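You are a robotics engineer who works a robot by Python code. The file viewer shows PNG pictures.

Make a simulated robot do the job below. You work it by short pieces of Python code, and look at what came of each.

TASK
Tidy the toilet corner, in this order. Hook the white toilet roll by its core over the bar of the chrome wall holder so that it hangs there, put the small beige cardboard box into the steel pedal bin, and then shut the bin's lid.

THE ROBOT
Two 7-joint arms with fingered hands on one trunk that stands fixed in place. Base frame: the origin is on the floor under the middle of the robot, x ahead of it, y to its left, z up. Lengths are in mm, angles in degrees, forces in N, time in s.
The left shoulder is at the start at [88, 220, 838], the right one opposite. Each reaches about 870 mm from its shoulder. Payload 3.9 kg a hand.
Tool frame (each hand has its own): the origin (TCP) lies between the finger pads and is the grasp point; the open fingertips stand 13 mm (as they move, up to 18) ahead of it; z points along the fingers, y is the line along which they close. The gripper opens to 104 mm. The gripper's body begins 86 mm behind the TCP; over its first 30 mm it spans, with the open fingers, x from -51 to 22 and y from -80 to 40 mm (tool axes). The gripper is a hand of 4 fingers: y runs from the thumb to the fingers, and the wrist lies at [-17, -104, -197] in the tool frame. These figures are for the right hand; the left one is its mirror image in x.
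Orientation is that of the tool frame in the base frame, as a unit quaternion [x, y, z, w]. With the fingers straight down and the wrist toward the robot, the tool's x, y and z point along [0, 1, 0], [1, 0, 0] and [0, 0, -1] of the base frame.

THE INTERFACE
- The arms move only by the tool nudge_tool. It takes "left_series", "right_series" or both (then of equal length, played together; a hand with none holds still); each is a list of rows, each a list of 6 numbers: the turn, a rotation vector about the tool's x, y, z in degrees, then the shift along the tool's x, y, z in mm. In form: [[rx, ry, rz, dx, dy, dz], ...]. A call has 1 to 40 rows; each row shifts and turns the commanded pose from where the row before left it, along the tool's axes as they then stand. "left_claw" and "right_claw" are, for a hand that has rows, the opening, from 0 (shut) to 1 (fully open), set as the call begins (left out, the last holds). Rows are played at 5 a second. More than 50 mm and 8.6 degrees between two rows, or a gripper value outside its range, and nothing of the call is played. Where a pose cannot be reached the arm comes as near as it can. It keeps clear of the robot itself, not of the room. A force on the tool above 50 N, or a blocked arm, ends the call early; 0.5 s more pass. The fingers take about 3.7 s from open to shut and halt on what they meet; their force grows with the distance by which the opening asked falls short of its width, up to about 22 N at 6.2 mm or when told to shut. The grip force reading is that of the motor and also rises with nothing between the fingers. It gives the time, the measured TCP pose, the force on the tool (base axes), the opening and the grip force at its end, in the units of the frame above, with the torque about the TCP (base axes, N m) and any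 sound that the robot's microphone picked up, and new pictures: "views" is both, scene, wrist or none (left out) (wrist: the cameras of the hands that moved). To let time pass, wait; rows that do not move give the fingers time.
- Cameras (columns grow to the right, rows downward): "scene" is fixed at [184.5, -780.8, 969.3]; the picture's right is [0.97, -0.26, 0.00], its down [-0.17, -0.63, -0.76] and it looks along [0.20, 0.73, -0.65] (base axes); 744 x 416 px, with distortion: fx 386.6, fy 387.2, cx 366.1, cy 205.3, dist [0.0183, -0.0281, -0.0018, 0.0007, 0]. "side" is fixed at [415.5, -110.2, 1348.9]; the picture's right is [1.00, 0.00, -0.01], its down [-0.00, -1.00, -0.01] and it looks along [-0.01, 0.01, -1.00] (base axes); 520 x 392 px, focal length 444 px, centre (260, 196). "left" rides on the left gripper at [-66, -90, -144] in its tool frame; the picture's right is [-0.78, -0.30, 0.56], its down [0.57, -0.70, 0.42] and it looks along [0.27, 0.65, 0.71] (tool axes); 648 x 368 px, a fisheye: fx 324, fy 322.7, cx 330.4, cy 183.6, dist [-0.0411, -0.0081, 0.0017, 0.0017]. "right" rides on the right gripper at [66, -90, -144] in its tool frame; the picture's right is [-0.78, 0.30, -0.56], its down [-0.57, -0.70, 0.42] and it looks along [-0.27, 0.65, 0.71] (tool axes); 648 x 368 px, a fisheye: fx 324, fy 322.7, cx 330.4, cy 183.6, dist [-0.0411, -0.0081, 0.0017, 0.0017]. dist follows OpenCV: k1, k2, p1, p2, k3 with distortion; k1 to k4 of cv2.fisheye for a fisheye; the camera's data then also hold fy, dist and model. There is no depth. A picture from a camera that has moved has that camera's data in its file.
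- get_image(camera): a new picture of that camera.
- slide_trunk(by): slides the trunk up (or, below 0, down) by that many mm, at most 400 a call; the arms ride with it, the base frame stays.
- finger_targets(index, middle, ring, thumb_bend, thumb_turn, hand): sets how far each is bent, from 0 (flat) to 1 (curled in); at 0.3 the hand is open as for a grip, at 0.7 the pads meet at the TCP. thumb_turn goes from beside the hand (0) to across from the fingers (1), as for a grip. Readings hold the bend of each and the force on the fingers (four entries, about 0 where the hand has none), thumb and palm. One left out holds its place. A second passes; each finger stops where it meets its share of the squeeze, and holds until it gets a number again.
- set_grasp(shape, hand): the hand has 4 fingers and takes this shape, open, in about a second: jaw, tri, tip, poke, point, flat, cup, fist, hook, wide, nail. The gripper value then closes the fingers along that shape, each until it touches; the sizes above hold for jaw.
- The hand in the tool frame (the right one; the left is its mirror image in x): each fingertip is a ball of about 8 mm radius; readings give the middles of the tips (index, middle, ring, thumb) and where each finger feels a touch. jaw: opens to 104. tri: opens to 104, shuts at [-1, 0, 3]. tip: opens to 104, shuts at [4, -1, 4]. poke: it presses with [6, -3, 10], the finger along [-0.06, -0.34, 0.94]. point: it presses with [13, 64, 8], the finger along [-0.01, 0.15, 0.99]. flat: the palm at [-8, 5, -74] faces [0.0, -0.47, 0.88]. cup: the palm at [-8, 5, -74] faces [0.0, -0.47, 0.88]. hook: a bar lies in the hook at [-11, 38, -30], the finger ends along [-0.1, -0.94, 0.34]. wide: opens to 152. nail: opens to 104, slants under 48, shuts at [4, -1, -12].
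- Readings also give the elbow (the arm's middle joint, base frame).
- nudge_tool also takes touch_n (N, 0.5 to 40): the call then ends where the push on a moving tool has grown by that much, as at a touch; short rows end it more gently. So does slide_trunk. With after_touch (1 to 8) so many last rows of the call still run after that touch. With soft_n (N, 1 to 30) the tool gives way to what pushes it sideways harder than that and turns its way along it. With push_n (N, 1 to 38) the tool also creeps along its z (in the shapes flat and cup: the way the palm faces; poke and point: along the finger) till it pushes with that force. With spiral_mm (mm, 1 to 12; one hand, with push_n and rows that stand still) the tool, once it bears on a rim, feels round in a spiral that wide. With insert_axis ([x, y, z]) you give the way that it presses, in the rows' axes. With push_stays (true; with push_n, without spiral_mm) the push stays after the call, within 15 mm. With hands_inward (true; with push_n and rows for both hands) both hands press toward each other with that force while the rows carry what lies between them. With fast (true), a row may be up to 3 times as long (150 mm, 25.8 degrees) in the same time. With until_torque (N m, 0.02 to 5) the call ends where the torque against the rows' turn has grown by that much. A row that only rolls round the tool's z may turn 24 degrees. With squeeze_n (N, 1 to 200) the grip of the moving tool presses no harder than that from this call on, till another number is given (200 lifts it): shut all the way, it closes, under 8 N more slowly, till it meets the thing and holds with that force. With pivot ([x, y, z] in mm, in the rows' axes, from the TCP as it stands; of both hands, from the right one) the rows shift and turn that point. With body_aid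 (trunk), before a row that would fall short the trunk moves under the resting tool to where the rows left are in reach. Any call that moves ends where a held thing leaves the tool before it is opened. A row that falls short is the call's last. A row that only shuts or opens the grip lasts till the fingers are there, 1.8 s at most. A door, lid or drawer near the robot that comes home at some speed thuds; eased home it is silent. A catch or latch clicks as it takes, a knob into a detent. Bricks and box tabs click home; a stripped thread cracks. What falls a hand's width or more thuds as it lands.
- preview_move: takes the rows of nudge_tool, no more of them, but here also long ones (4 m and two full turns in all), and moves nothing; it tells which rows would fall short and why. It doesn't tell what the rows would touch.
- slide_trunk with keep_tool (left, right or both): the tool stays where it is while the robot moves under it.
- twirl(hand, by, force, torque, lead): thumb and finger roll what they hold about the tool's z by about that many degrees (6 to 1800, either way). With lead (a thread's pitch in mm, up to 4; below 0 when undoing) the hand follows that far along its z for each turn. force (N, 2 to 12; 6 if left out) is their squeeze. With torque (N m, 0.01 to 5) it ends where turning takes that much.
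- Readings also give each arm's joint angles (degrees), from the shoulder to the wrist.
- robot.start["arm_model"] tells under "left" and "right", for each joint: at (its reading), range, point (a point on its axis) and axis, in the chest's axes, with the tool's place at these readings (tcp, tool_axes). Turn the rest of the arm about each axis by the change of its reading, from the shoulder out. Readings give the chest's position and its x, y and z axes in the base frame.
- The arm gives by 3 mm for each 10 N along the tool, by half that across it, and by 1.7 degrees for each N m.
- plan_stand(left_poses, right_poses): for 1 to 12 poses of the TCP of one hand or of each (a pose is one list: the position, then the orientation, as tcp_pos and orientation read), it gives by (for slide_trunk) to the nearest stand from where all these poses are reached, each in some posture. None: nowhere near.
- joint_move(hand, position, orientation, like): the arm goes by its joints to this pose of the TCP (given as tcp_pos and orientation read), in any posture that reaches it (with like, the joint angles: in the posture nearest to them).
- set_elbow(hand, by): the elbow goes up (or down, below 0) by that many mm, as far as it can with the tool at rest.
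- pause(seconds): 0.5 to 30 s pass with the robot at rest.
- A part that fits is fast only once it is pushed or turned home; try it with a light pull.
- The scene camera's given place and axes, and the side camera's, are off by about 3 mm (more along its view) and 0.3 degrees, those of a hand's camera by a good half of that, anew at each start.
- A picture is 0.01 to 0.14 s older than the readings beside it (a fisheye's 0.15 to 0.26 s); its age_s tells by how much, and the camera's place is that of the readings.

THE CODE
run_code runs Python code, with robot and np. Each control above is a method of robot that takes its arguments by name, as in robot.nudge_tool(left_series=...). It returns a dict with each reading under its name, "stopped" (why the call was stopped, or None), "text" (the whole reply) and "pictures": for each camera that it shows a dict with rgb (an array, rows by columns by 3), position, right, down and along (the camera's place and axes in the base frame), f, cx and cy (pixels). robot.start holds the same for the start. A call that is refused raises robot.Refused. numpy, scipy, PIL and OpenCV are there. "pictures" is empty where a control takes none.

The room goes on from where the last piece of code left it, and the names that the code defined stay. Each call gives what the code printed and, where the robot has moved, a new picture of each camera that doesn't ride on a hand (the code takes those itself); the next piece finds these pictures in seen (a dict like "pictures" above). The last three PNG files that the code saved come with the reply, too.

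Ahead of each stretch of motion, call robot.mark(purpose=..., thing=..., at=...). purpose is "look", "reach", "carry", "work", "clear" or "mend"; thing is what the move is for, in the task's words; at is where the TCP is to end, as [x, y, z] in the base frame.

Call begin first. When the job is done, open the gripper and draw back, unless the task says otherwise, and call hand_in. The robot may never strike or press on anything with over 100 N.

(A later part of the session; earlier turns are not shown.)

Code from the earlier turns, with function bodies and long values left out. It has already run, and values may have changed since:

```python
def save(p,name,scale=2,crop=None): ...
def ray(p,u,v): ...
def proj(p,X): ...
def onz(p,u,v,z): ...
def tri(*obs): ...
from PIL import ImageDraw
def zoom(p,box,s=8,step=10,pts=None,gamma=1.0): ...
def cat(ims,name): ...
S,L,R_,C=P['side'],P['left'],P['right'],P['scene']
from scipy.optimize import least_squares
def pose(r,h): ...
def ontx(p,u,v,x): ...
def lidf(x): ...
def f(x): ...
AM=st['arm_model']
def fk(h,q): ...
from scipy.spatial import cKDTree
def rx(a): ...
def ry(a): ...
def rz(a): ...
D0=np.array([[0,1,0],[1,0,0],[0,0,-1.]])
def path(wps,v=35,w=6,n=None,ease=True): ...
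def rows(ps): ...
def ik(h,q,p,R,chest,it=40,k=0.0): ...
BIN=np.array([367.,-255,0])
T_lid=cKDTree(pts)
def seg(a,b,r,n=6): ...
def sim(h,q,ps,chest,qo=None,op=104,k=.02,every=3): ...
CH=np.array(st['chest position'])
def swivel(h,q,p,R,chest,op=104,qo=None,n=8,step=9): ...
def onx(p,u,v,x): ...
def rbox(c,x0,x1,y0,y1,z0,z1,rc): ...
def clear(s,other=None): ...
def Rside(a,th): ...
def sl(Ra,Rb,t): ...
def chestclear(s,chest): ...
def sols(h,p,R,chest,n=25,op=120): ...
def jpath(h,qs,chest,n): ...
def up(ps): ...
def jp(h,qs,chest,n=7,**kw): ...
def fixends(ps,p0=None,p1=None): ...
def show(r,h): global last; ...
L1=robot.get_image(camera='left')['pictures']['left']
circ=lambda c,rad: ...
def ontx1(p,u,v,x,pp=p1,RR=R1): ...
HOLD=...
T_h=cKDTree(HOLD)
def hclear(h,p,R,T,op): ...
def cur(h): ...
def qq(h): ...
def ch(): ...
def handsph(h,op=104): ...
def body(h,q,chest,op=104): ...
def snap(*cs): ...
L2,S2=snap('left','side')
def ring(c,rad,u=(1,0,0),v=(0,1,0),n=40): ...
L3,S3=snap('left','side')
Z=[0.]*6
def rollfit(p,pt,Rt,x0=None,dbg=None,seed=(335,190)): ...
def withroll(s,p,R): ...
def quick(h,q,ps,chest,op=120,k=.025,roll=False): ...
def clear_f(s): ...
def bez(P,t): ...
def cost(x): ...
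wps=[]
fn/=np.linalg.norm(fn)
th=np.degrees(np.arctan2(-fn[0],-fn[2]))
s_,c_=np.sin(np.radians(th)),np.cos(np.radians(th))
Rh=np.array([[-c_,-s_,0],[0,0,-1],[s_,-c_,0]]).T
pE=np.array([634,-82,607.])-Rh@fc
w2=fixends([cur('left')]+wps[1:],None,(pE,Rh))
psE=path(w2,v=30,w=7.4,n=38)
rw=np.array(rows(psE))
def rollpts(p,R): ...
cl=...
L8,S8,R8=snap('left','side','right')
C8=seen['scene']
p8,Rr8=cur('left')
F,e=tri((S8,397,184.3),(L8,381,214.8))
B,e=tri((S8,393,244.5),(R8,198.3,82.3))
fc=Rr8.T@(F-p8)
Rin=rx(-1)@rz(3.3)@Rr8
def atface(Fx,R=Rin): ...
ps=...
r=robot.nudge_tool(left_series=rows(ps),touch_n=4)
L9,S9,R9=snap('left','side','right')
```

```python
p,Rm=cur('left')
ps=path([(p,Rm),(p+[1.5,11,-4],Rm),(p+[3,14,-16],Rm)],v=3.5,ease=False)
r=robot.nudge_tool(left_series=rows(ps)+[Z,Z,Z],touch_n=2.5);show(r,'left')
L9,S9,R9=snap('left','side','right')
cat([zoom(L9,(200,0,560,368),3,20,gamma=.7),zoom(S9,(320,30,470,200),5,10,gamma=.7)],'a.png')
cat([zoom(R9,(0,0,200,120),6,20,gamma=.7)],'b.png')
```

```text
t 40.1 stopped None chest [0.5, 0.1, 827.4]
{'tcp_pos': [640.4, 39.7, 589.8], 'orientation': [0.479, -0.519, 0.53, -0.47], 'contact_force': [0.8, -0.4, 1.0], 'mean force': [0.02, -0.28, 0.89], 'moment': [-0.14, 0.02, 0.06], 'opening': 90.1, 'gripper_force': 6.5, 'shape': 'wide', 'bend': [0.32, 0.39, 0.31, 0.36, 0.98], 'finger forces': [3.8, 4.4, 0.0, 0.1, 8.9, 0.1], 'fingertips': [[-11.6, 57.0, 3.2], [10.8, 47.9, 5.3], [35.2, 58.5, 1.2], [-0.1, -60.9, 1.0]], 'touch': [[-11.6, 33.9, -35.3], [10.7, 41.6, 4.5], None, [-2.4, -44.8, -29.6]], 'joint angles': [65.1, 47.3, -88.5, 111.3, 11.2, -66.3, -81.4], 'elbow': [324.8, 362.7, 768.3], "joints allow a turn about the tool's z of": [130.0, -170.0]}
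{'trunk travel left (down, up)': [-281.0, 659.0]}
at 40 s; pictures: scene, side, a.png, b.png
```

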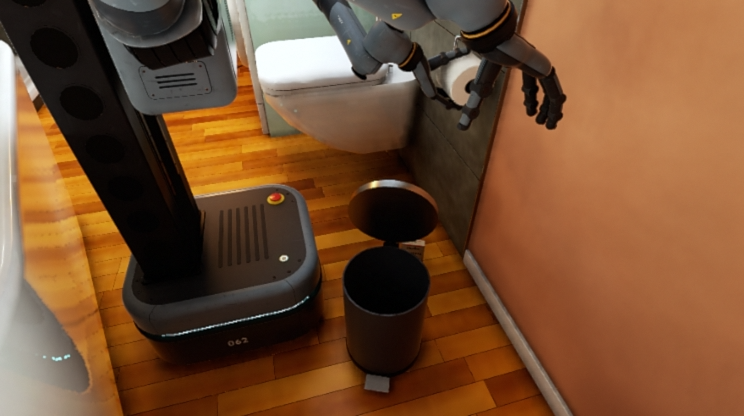

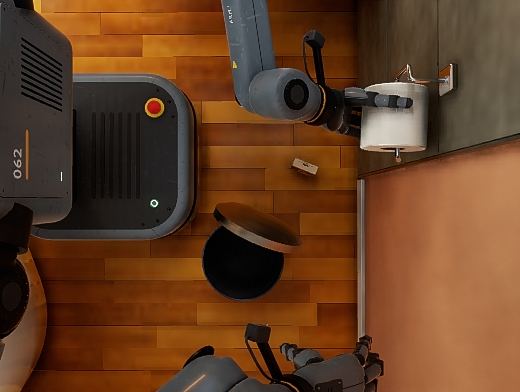

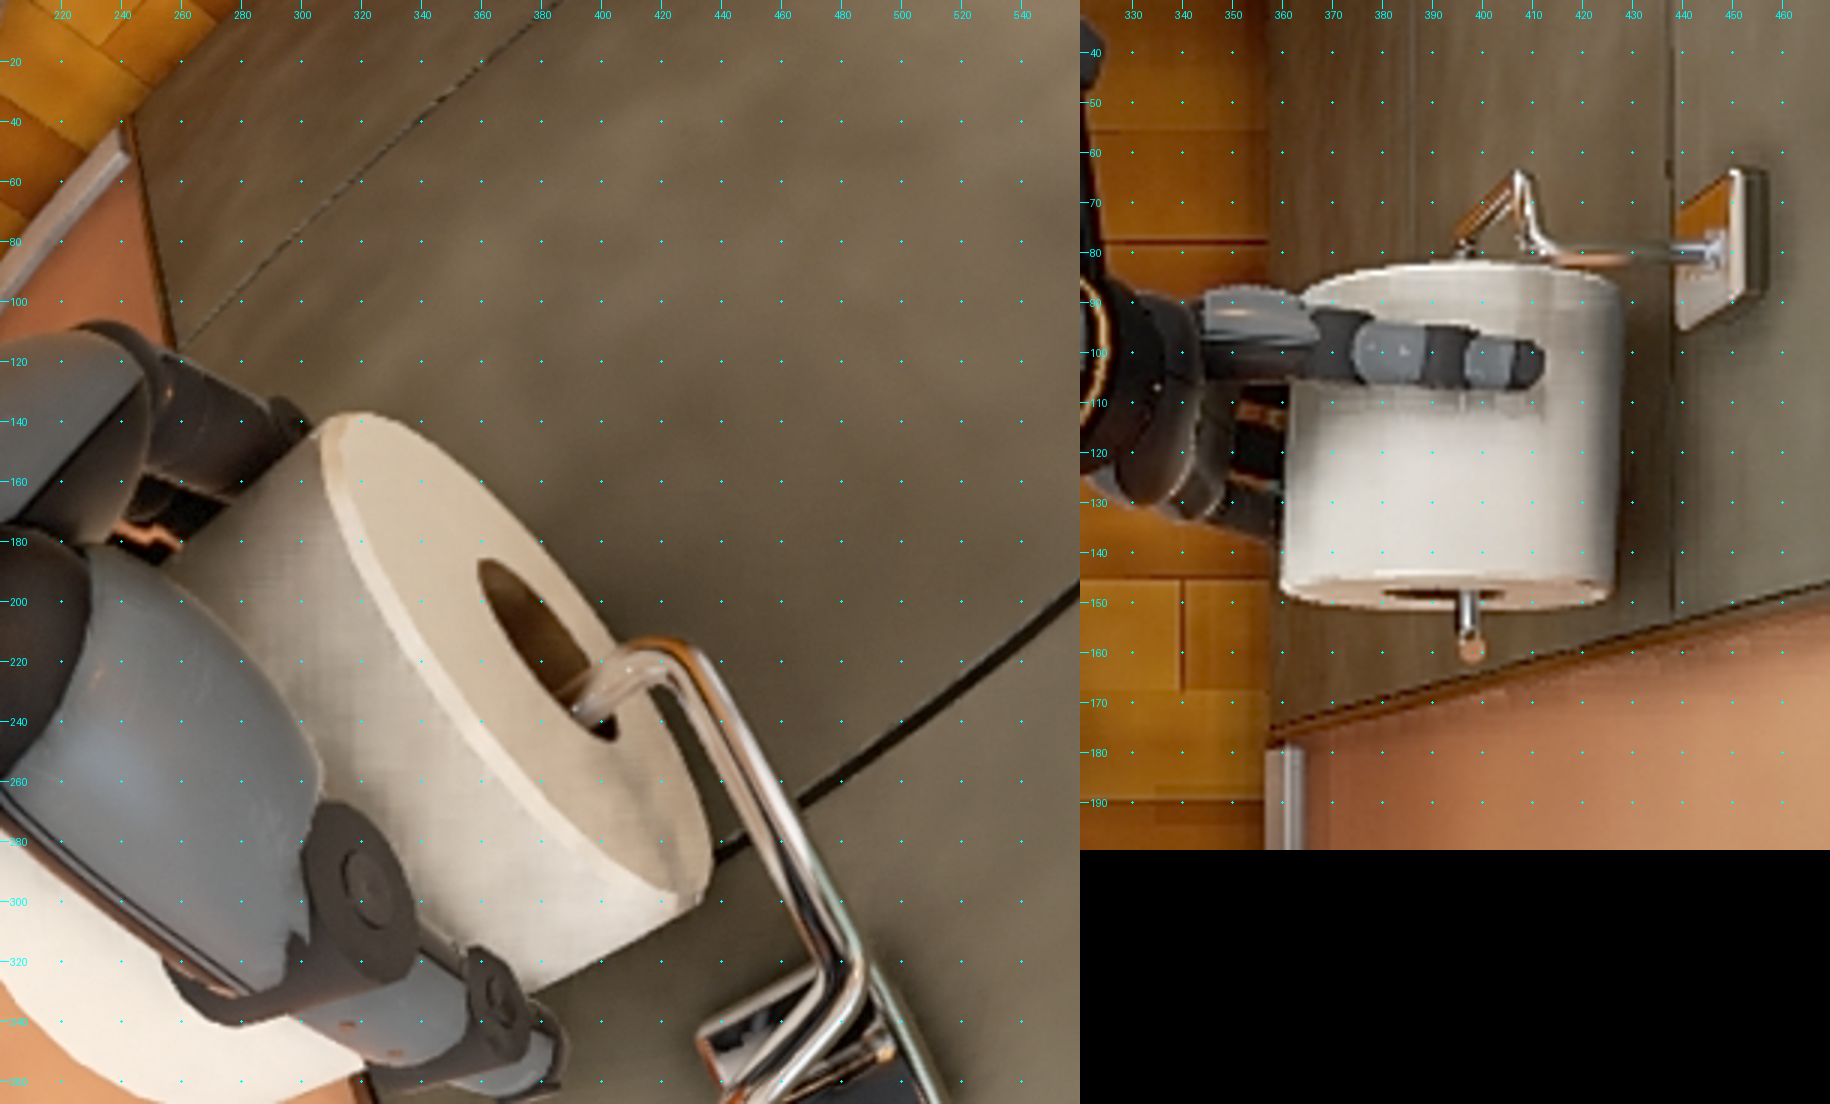

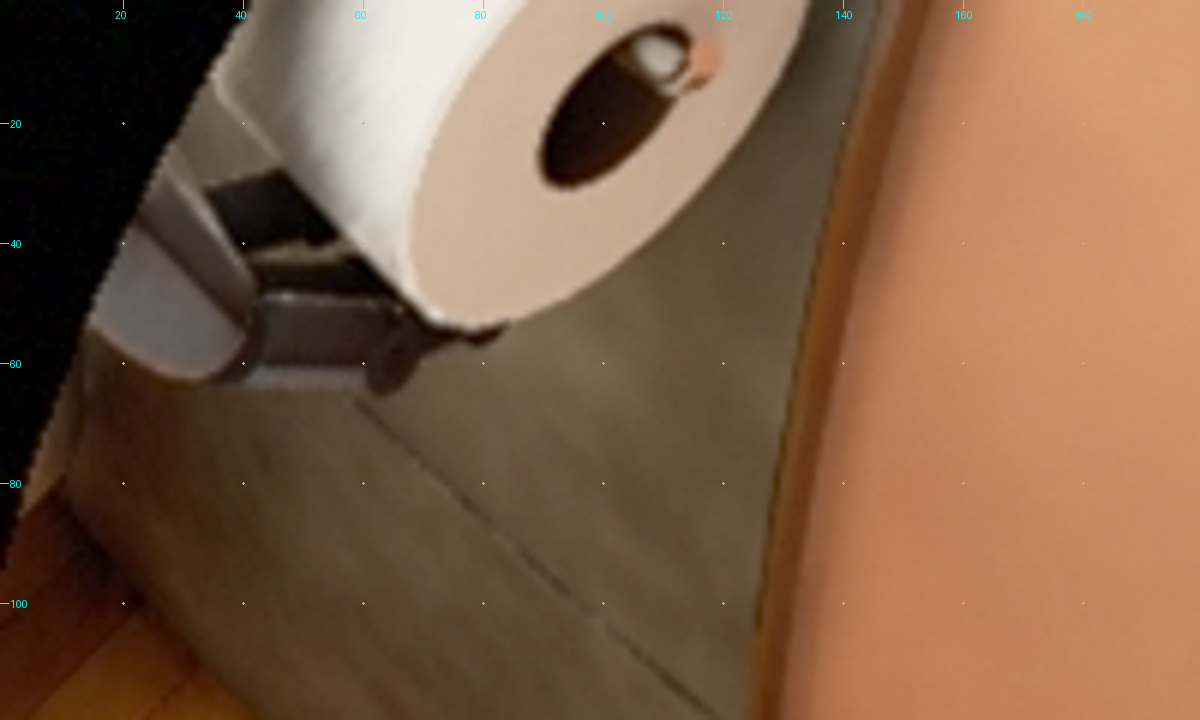

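```python
cat([zoom(L2,(360,235,460,340),8,10,gamma=.7),zoom(L3,(420,195,500,300),8,10,gamma=.7)],'a.png')
BOX=np.array([534,-16,85.]);BA=-22.5
print('RIGHT at box')
for nm,Rb,dz in (('long',rz(BA)@D0,-150),('long tilt20',rz(BA)@D0@ry(-20),-180),('thin flip t30',rz(BA-90)@D0@ry(30),-270),('thin t-35',rz(BA+90)@D0@ry(-35),-170),('thin t0 rx',rz(BA+90)@D0@rx(20),-200)):
    print(nm);sols('right',BOX,Rb,CH+[0,0,dz],10,80)
print('LEFT at box')
for nm,Rb,dz in (('long',rz(BA)@D0,-150),('thin',rz(BA-90)@D0,-220),('thin t-25',rz(BA-90)@D0@ry(-25),-180)):
    print(nm);sols('left',BOX,Rb,CH+[0,0,dz],10,80)
```

```text
RIGHT at box
long
   [ 13. -10. -34.  51. -41. -54.  83.] [ 157. -156.  409.] {'lid': 50, 'bin': 79, 'wall': 103, 'base': 37, 'floor': 72} 1
   [ 23.   4. -60.  55. -18. -62.  96.] [ 199. -209.  416.] {'lid': 9, 'bin': 38, 'wall': 103, 'base': 55, 'floor': 72} 38
   [  50.   14.  -83.   56. -162.   62.  -78.] [ 306. -231.  497.] {'lid': -43, 'bin': 86, 'wall': 103, 'floor': 72} 71
   [  54.   14. -110.   65.   22.  -61.  128.] [ 312. -233.  504.] {'lid': -38, 'bin': 48, 'wall': 103, 'base': 107, 'floor': 72} 73
   [  71.    4. -124.   50. -127.   49.  -59.] [ 345. -162.  567.] {'lid': 4, 'wall': 103, 'floor': 72} 60
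long tilt20
   [  24.  -14.  -19.   54.  134.   74. -124.] [ 202. -133.  404.] {'lid': 5, 'bin': 74, 'wall': 101, 'base': 76, 'floor': 68} 1
   [ 27. -15. -40.  37. -36. -73.  78.] [ 205. -120.  410.] {'lid': 37, 'bin': 85, 'wall': 101, 'base': 49, 'floor': 68} 0
   [  67.   -3. -110.   35. -126.   68.  -87.] [ 326. -133.  518.] {'lid': 1, 'wall': 101, 'floor': 68} 47
thin flip t30
   [ 29. -22. -15.  56. 127. 103. -29.] [210. -97. 334.] {'lid': 49, 'bin': 79, 'base': 27, 'floor': 54} -9
   [  69.   -4.  -96.   35. -125.   96.    5.] [ 329. -122.  441.] {'lid': -35, 'bin': 101, 'floor': 54} 45
thin t-35
   [ -0.  -4. -30.  73.  -5. -26. -48.] [  95. -187.  372.] {'lid': 35, 'bin': 43, 'wall': 105, 'base': 12, 'floor': 66} 14
   [   2.    0.  -16.   69. -153.   25.   98.] [ 110. -217.  371.] {'lid': 10, 'bin': -28, 'wall': 105, 'base': 13, 'floor': 66} 30
   [ 11.  14. -53.  71. -17. -23.  -4.] [ 146. -270.  381.] {'lid': 35, 'bin': 8, 'wall': 105, 'base': 11, 'floor': 66} 59
   [ 29.  27. -80.  70. -28. -25.  40.] [ 225. -316.  428.] {'lid': 10, 'bin': -37, 'wall': 105, 'base': 64, 'floor': 66} 87
thin t0 rx
   [ 26. -10. -19.  58.  12. -71. -42.] [ 214. -155.  383.] {'lid': -19, 'bin': 42, 'wall': 93, 'base': 72, 'floor': 56} 14
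   [  34.    7.  -27.   49. -144.   64.  132.] [ 259. -229.  403.] {'lid': -35, 'bin': 13, 'wall': 93, 'floor': 56} 54
   [  48.   19.  -65.   46. -109.   51.  142.] [ 309. -258.  454.] {'lid': -35, 'bin': 41, 'wall': 85, 'floor': 56} 80
   [  73.   18. -124.   48.  -46.   28.  136.] [ 361. -230.  539.] {'lid': -39, 'bin': 82, 'wall': 91, 'floor': 56} 85
LEFT at box
long
   [ 27.  15. -69.  63.  -1. -36.  59.] [221. 261. 431.] {'lid': 93, 'bin': 98, 'wall': 87, 'base': 77, 'wc': 61, 'floor': 72} 64
   [  55.   20.  -92.   58. -153.   30. -112.] [322. 256. 521.] {'lid': 93, 'bin': 98, 'wall': 87, 'wc': 68, 'floor': 72} 84
thin
   [  41.  -13.    3.   41.   29.  -84. -100.] [268. 133. 408.] {'wall': 64, 'floor': 72} 18
   [  43.   -1.   -3.   24. -137.   76.   67.] [293. 185. 416.] {'wall': 64, 'floor': 72} 44
   [ 44.   9. -46.  50.  77. -71. -86.] [296. 216. 416.] {'wall': 64, 'wc': 100, 'floor': 72} 61
   [  64.   13. -117.   31.  -15.   54.   62.] [341. 215. 476.] {'wall': 64, 'wc': 104, 'floor': 72} 76
   [ 77. -22. 139.  49. 107.  72.  35.] [314.  80. 502.] {'wall': 64, 'floor': 73} 20
thin t-25
at 40 s; pictures: a.png
```

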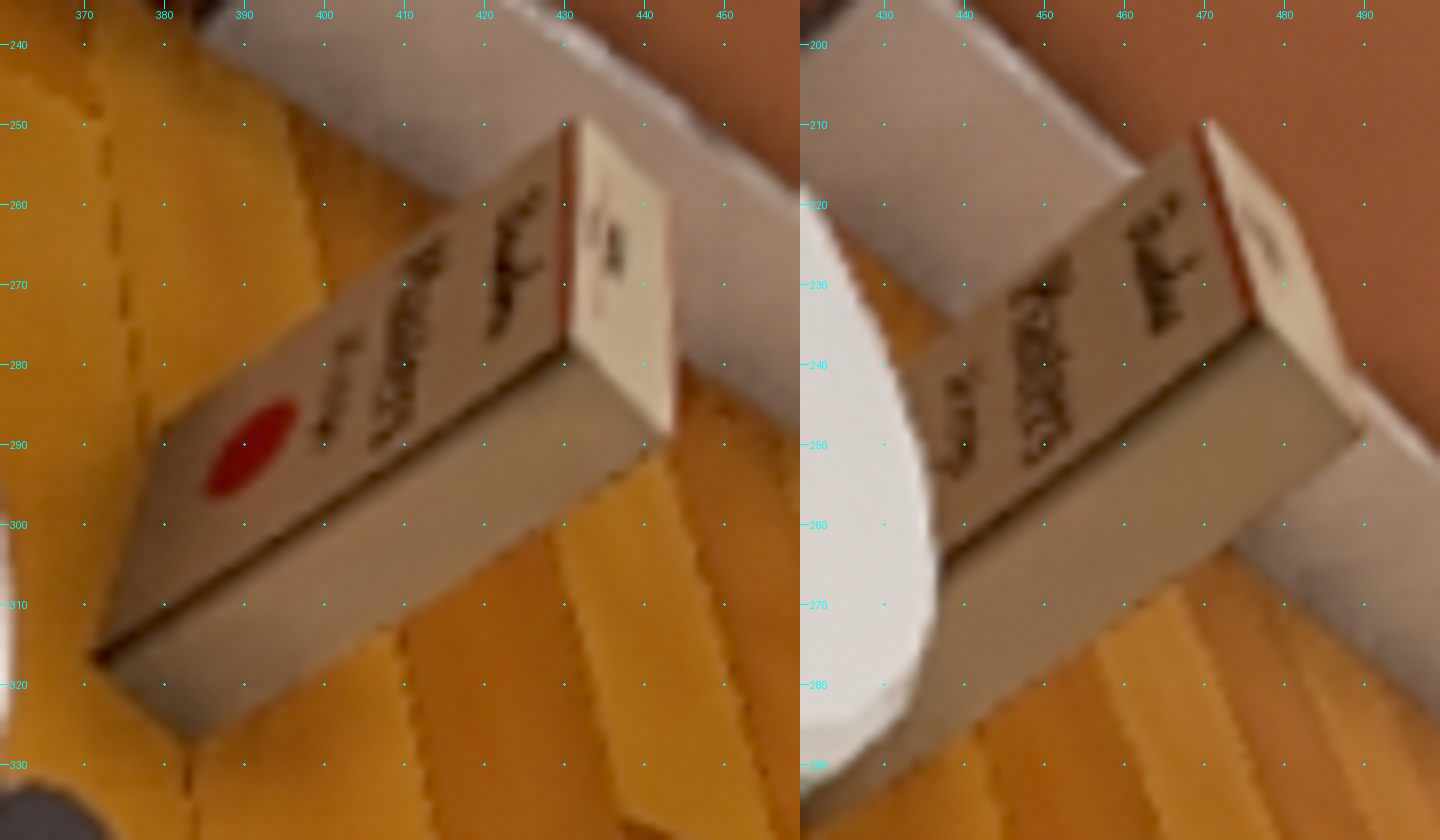

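```python
print([tri(*o) for o in ([(S,294.8,157),(R_,62,226),(L2,430.5,277),(L3,476.5,234.3)],[(S,318,166.3),(R_,84.3,211.5),(L2,431.5,248.5),(L3,470,209)],[(S,315,174.3),(R_,88.8,220),(L2,443,259.5),(L3,481.5,221.5)],[(S,291.6,165.2),(R_,66.3,234.8),(L2,443.8,289.5),(L3,490,248.5)])])
print(onz(L2,371,317,0),onz(L2,383.5,327.5,0),onz(L2,379.5,288.5,0))
def boxsph(p,R,Rb,grip=20):
    # Rb: box axes (long, thin, down) in tool
    return np.array([np.r_[p+R@Rb@[a,0,d],14] for a in (-25,0,25) for d in np.linspace(-grip+10,105-grip-10,5)])
def chest_f(s,chest):
    c=s[:,:3]-chest
    return (rbox(c,-120,130,-140,140,-170,160,40)-s[:,3])[np.r_[0:len(s)-20,len(s)-19:len(s)]].min()
rgL=np.array(AM['left']['range'])
def bincost(x,Rb,op,zt):
    q=x[:7];c=CH+[0,0,x[7]];p,R,_,_=fk('left',q);p=p+c
    b=body('left',q,c,op);bs=boxsph(p,R,Rb);cf=clear_f(b)
    rad=np.linalg.norm(bs[:,:2]-BIN[:2],axis=1).max()
    return np.r_[max(0,bs[:,2].min()-12-zt)/12,max(0,35-cf[0]),max(0,15-cf[1]),max(0,40-cf[3]),max(0,25-chest_f(b,c)),max(0,rad-62),np.maximum(0,rgL[:,0]+8-q),np.maximum(0,q-rgL[:,1]+8),max(0,35-q[3]),max(0,q[5]+25)/2,(q-[60,0,-90,60,20,-50,30])/150]
LONG=np.array([[0,1,0],[-1,0,0],[0,0,1.]]).T
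for nm,Rb,op in (('thin',np.eye(3),45),('thin30',ry(-30),45),('long',LONG,85)):
  for q0 in ([70,-5,-100,55,20,-50,60,-100],[70,-5,-100,50,20,-60,-20,-150]):
    s=least_squares(bincost,q0,args=(Rb,op,70),x_scale=[1]*7+[5],max_nfev=60)
    q=s.x[:7];c=CH+[0,0,s.x[7]];p,R,pts,_=fk('left',q);b=body('left',q,c,op)
    print(nm,s.x.round(),'tcp',(p+c).round(),'y',R[:,1].round(2),'z',R[:,2].round(2),'bottom',(boxsph(p+c,R,Rb)[:,2].min()-12).round(),'elb',(pts[3]+c).round(),clear(b),chest_f(b,c).round())
```

```text
[(array([505.4,   9.6,  95.9]), [1.9, 2.0, 0.5, 1.1]), (array([570.5, -16.3,  97. ]), [1.5, 1.6, 0.6, 0.9]), (array([562. , -38.7,  97.7]), [1.4, 1.5, 0.4, 0.6]), (array([496.4, -13.1,  96.9]), [1.7, 2.0, 0.1, 0.7])]
[503.1488154   12.03946213  -0.        ] [494.6425121  -10.32283556   0.        ] [564.67420234 -12.41927396   0.        ]
thin [  50.   -8. -101.   70.   20.  -50.   30. -157.] tcp [ 341. -267.  157.] y [ 0.18 -0.97 -0.16] z [ 0.26  0.21 -0.94] bottom 67.0 elb [272. 126. 477.] {'lid': 27, 'bin': 8, 'base': 37} 28.0
thin [  50.  -10. -103.   68.   21.  -60.   28. -110.] tcp [ 345. -234.  192.] y [ 0.21 -0.93 -0.31] z [ 0.33  0.37 -0.87] bottom 105.0 elb [268. 118. 524.] {'lid': 34, 'bin': 14, 'base': 63} 24.0
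thin30 [ 50.  -2. -85.  70.  30. -44.  32. -77.] tcp [ 421. -265.  277.] y [ 0.44 -0.9  -0.03] z [ 0.    0.03 -1.  ] bottom 188.0 elb [288. 153. 562.] {'lid': -35, 'bin': -2} 41.0
thin30 [  65.  -14. -113.   71.   29.  -66.   43. -123.] tcp [ 354. -227.  202.] y [ 0.32 -0.88 -0.35] z [ 0.4   0.46 -0.79] bottom 119.0 elb [294.  87. 560.] {'lid': 34, 'bin': 14, 'base': 59} 25.0
long [  56.  -11. -106.   70.   25.  -62.   41. -123.] tcp [ 338. -246.  197.] y [ 0.34 -0.9  -0.28] z [ 0.26  0.37 -0.89] bottom 111.0 elb [281. 105. 531.] {'lid': 34, 'bin': 14, 'base': 74} 25.0
long [ 46.  -1. -95.  69.  26. -48.  31.   0.] tcp [ 379. -214.  284.] y [ 0.36 -0.91 -0.19] z [ 0.05  0.23 -0.97] bottom 194.0 elb [274. 161. 623.] {'lid': -32, 'bin': 9} 40.0
at 40 s; pictures: none, as the robot has not moved
```

```python
p,Rm=cur('left')
pback=p+[-95,0,0]
robot.mark(purpose='clear',thing='white toilet roll',at=[float(x) for x in pback])
r=robot.nudge_tool(left_series=[Z],left_claw=1);show(r,'left')
L9,S9,R9=snap('left','side','right')
cat([zoom(L9,(200,0,560,368),3,20,gamma=.7),zoom(S9,(320,30,470,200),5,10,gamma=.7)],'a.png')
if r['left_opening']>140 and max(r['left_finger forces'])<1:
    r=robot.nudge_tool(left_series=rows(path([cur('left'),(pback,Rm)],v=20)));show(r,'left')
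    L9,S9,R9=snap('left','side','right')
    cat([zoom(L9,(200,0,560,368),3,20,gamma=.7),zoom(S9,(320,30,470,200),5,10,gamma=.7)],'b.png')
    cat([zoom(R9,(0,0,200,120),6,20,gamma=.7)],'c.png')
```

```text
t 41.8 stopped None chest [0.5, 0.1, 827.4]
{'tcp_pos': [640.4, 39.9, 589.5], 'orientation': [0.478, -0.52, 0.528, -0.471], 'contact_force': [0.1, -0.2, 1.2], 'mean force': [0.09, 0.14, 0.94], 'moment': [0.0, 0.0, -0.01], 'opening': 151.4, 'gripper_force': 0.1, 'shape': 'wide', 'bend': [0.14, 0.15, 0.12, 0.0, 0.96], 'finger forces': [0.0, 0.1, 0.1, 0.1, 0.0, 0.0], 'fingertips': [[-15.2, 83.0, -14.2], [11.3, 84.4, -13.4], [36.8, 84.1, -16.8], [-0.3, -84.5, -15.4]], 'joint angles': [65.2, 47.3, -88.6, 111.3, 11.3, -66.4, -81.6], 'elbow': [330.5, 365.4, 768.6], "joints allow a turn about the tool's z of": [130.0, -170.0]}
{'trunk travel left (down, up)': [-281.0, 659.0]}
t 43.5 stopped None chest [0.4, 0.1, 827.3]
{'tcp_pos': [545.3, 40.9, 588.4], 'orientation': [0.48, -0.519, 0.53, -0.468], 'contact_force': [0.3, 0.1, -0.2], 'moment': [-0.02, 0.03, 0.01], 'opening': 151.5, 'gripper_force': 0.0, 'shape': 'wide', 'bend': [0.14, 0.16, 0.12, 0.0, 0.96], 'finger forces': [0.1, 0.0, 0.0, 0.1, 0.0, 0.1], 'fingertips': [[-15.2, 83.0, -14.2], [11.3, 84.4, -13.4], [36.8, 84.1, -16.8], [-0.3, -84.5, -15.4]], 'joint angles': [61.5, 50.9, -92.4, 127.6, 4.1, -78.1, -76.0], 'elbow': [311.0, 385.9, 758.2], "joints allow a turn about the tool's z of": [110.0, -140.0]}
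{'trunk travel left (down, up)': [-281.0, 659.0]}
at 43 s; pictures: scene, side, a.png, b.png, c.png
```

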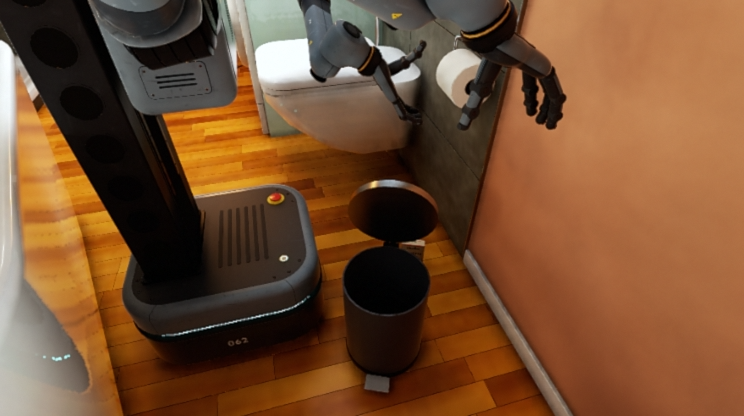

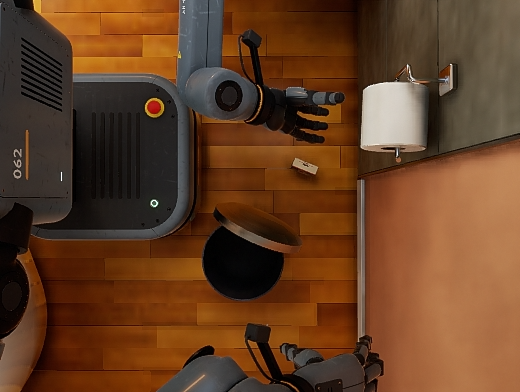

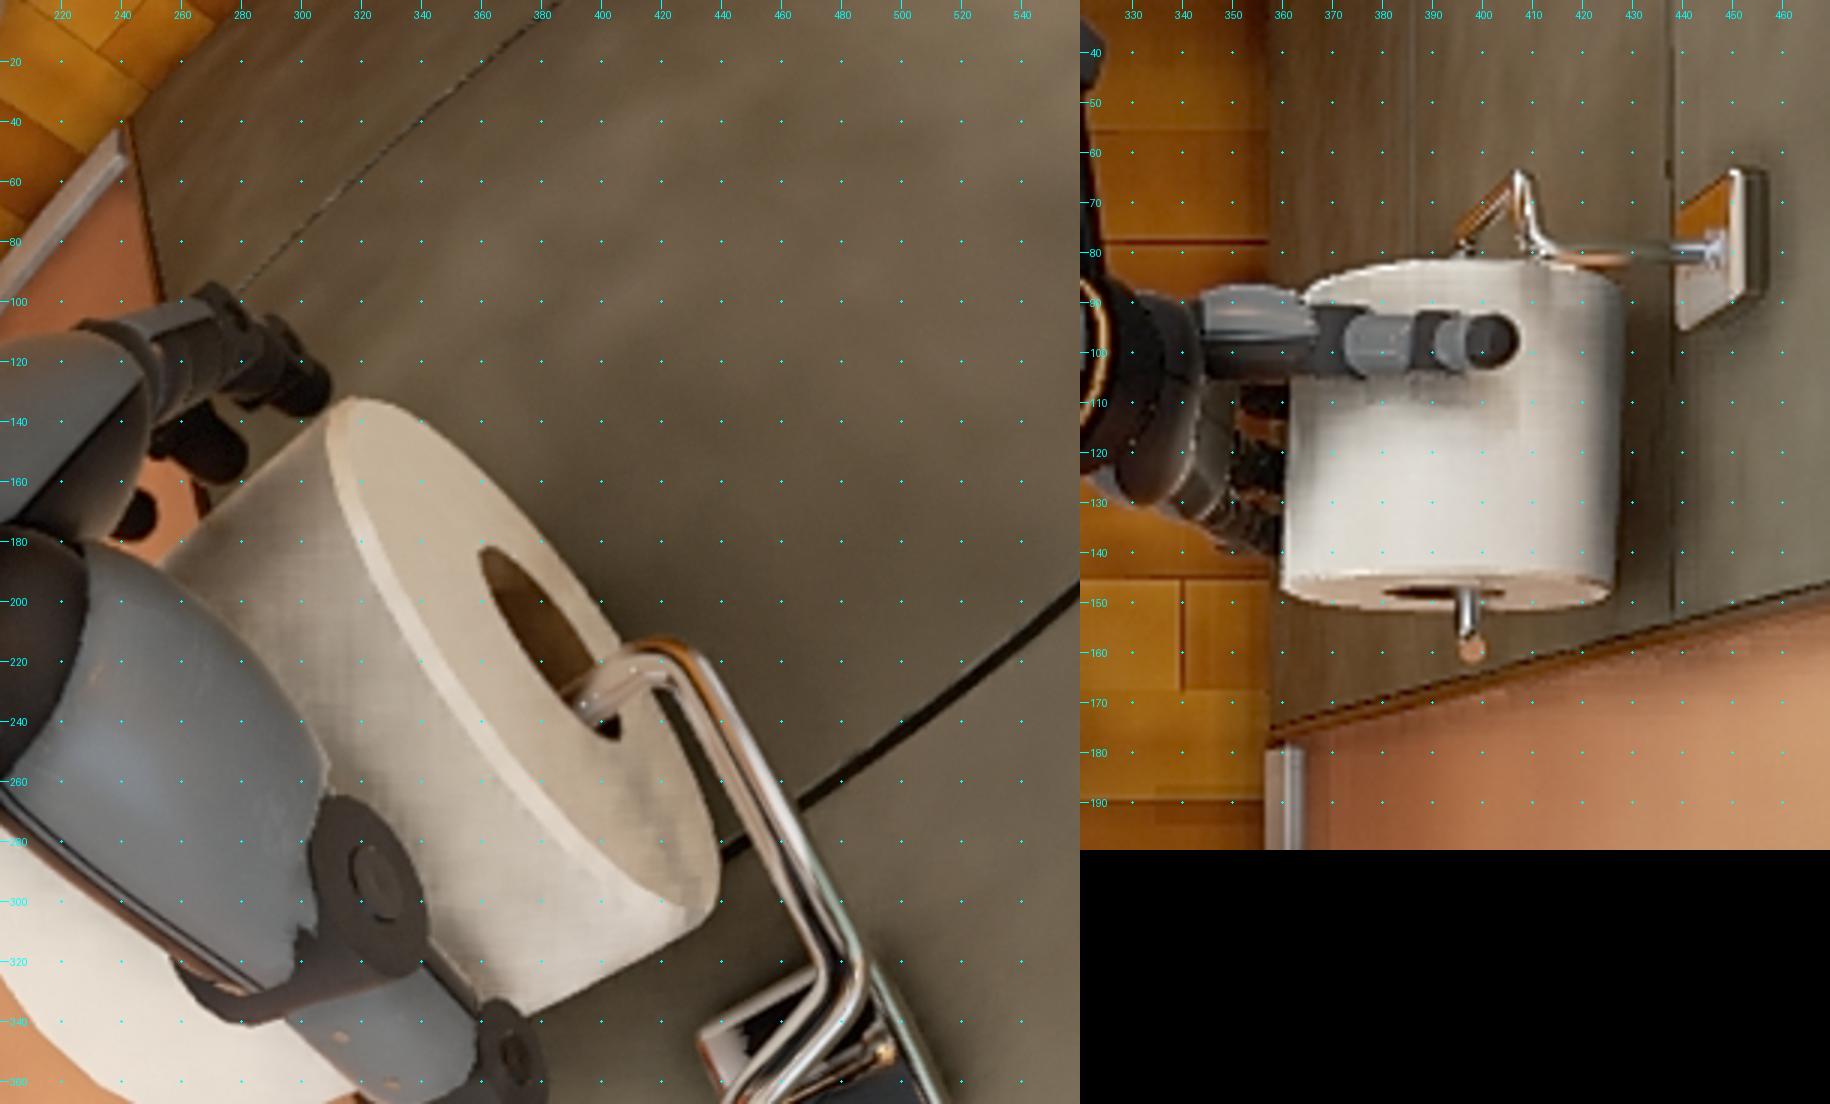

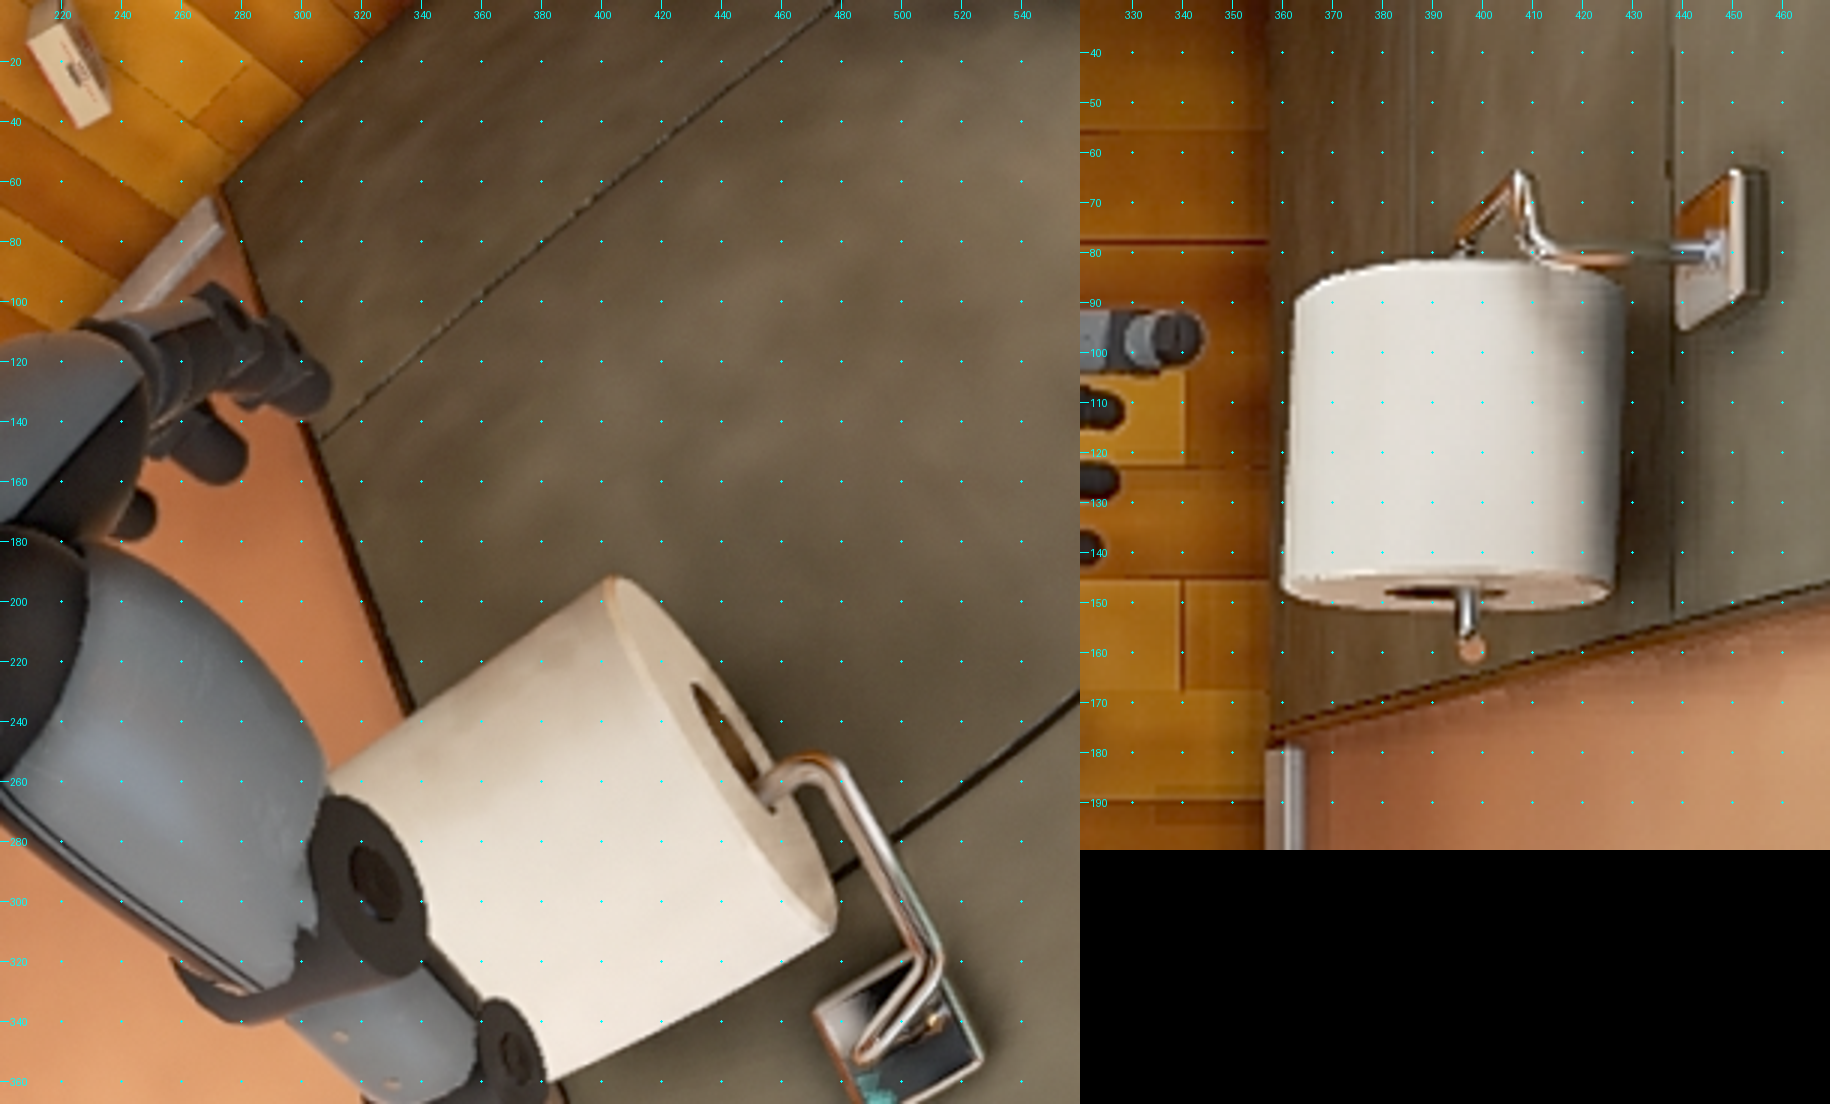

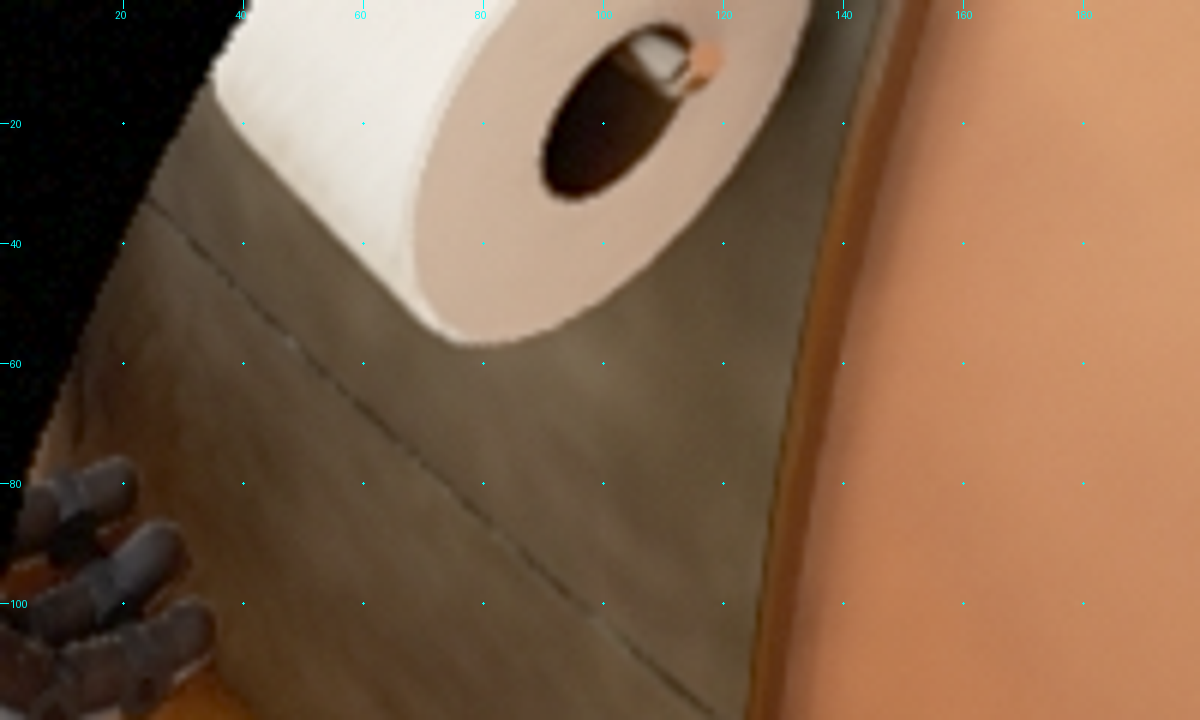

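```python
HR=np.array([x for y in np.linspace(-24,77,12) for rad in (25,51) for x in ring([640,y,587],rad,(1,0,0),(0,0,1),40)])
T_h=cKDTree(np.vstack([HOLD,HR]))
BT=np.array([533.6,-14.6,97.]);BA=-21.6
for th_ in (15,22):
  Rb=rz(BA-90)@D0@ry(th_)
  pb=BT-[0,0,22]-np.array([np.cos(np.radians(BA)),np.sin(np.radians(BA)),0])*5
  for dz in (-170,-190,-210):
    print(th_,dz,Rb[:,2].round(2));swivel('left',[38,0,-30,45,60,-75,-80],pb,Rb,CH+[0,0,dz],60,n=1,step=15)
for dz in (-150,-170,-190,-210):
  for th_ in (15,):
    f=lambda q:bincost(np.r_[q,dz],ry(-th_),45,85)
    s=least_squares(f,[50,-8,-101,70,20,-50,30],max_nfev=80)
    q=s.x;c=CH+[0,0,dz];p,R,pts,_=fk('left',q);b=body('left',q,c,45)
    print(dz,s.x.round(),'tcp',(p+c).round(),'y',R[:,1].round(2),'z',R[:,2].round(2),'bottom',(boxsph(p+c,R,ry(-th_))[:,2].min()-12).round(),'elb',(pts[3]+c).round(),clear(b),chest_f(b,c).round())
```

```text
15 -170 [ 0.24 -0.1  -0.97]
   [  27.   -5.  -16.   51.   45.  -67. -107.] 0.0 [225. 176. 414.] {'base': 96, 'floor': 59}
   [  30.    5.  -35.   54.   62.  -60. -100.] 0.0 [240. 216. 419.] {'wc': 103, 'floor': 59}
   [ 36.  14. -53.  56.  79. -51. -95.] 0.0 [265. 248. 439.] {'wc': 74, 'floor': 59}
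15 -190 [ 0.24 -0.1  -0.97]
   [  25.   -4.  -16.   58.   43.  -70. -103.] 0.0 [215. 181. 388.] {'base': 77, 'floor': 59}
   [ 28.   7. -35.  61.  60. -63. -96.] 0.0 [233. 227. 395.] {'base': 95, 'wc': 94, 'floor': 59}
   [ 35.  17. -53.  63.  77. -53. -91.] 0.0 [262. 263. 419.] {'wc': 59, 'floor': 59}
15 -210 [ 0.24 -0.1  -0.97]
   [  23.   -4.  -17.   64.   43.  -73. -100.] 0.0 [209. 185. 364.] {'base': 57, 'floor': 59}
   [ 27.   9. -35.  66.  59. -65. -92.] 0.0 [228. 235. 372.] {'base': 79, 'wc': 87, 'floor': 59}
   [ 34.  19. -52.  68.  75. -54. -87.] 0.0 [260. 275. 399.] {'wc': 47, 'floor': 59}
22 -170 [ 0.35 -0.14 -0.93]
   [  21.   -4.  -16.   59.   45.  -64. -111.] 0.0 [199. 184. 399.] {'base': 73, 'floor': 58}
   [  24.    7.  -35.   61.   61.  -55. -103.] 0.0 [217. 231. 405.] {'base': 90, 'wc': 90, 'floor': 58}
   [ 32.  17. -53.  63.  76. -45. -97.] 0.0 [247. 267. 428.] {'wc': 54, 'floor': 58}
22 -190 [ 0.35 -0.14 -0.93]
   [  19.   -4.  -17.   65.   44.  -66. -108.] 0.0 [191. 188. 375.] {'base': 56, 'floor': 58}
   [ 23.   9. -35.  67.  59. -58. -99.] 0.0 [211. 240. 383.] {'base': 77, 'wc': 82, 'floor': 58}
   [ 31.  19. -53.  69.  74. -47. -93.] 0.0 [244. 280. 409.] {'wc': 41, 'floor': 58}
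22 -210 [ 0.35 -0.14 -0.93]
   [  18.   -3.  -18.   70.   43.  -69. -105.] 0.0 [185. 191. 352.] {'base': 41, 'floor': 58}
   [ 22.  10. -35.  72.  58. -60. -96.] 0.0 [206. 248. 361.] {'base': 65, 'wc': 78, 'floor': 58}
   [ 30.  21. -52.  74.  72. -48. -89.] 0.0 [241. 291. 390.] {'base': 109, 'wc': 31, 'floor': 58}
-150 [  50.   -8. -101.   70.   20.  -50.   30.] tcp [ 342. -263.  160.] y [ 0.18 -0.97 -0.17] z [ 0.27  0.21 -0.94] bottom 73.0 elb [272. 127. 483.] {'lid': 27, 'bin': 9, 'base': 38} 28.0
-170 [  51.   -8. -100.   70.   20.  -50.   30.] tcp [ 345. -272.  151.] y [ 0.18 -0.97 -0.15] z [ 0.27  0.19 -0.94] bottom 64.0 elb [274. 124. 467.] {'lid': 26, 'bin': 6, 'base': 32} 28.0
-190 [ 49. -11. -96.  66.  22. -50.  33.] tcp [ 345. -288.  134.] y [ 0.28 -0.95 -0.12] z [ 0.15  0.17 -0.97] bottom 46.0 elb [264. 114. 443.] {'lid': 24, 'bin': 0, 'base': 40} 22.0
-210 [ 50. -11. -96.  69.  25. -52.  29.] tcp [ 337. -290.  125.] y [ 0.22 -0.96 -0.15] z [ 0.17  0.19 -0.97] bottom 37.0 elb [269. 112. 429.] {'lid': 26, 'bin': -5, 'base': 35, 'floor': 105} 23.0
at 43 s; pictures: none, as the robot has not moved
```

```python
def overlay(p,s,box,sc=4,pts=None):
    im=zoom(p,box,sc,40,pts=pts,gamma=.6);d=ImageDraw.Draw(im)
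    for (u,v),x in zip(proj(p,s[:,:3]),s):
        rr=x[3]*p['f']/((x[:3]-p['position'])@p['along'])*sc;X=(u-box[0]+.5)*sc;Y=(v-box[1]+.5)*sc
        if rr>0:d.ellipse([X-rr,Y-rr,X+rr,Y+rr],outline=(0,255,0))
    return im
b8=body('left',[74.0, 20.6, -88.5, 92.6, 19.0, -72.6, -83.0],ch(),95)
lp=list(T_lid.data[-120:])+list(T_lid.data[::15])+ring(BIN+[0,0,276],98.5)
cat([overlay(S8,b8,(170,0,440,310),4,lp)],'a.png')
cat([overlay(C8,b8,(290,0,540,330),4,lp)],'b.png')
cat([zoom(R_,(10,240,190,368),6,gamma=.6,pts=lp),zoom(L,(570,200,648,350),6,gamma=.6,pts=lp)],'c.png')
```

```text
at 43 s; pictures: a.png, b.png, c.png
```

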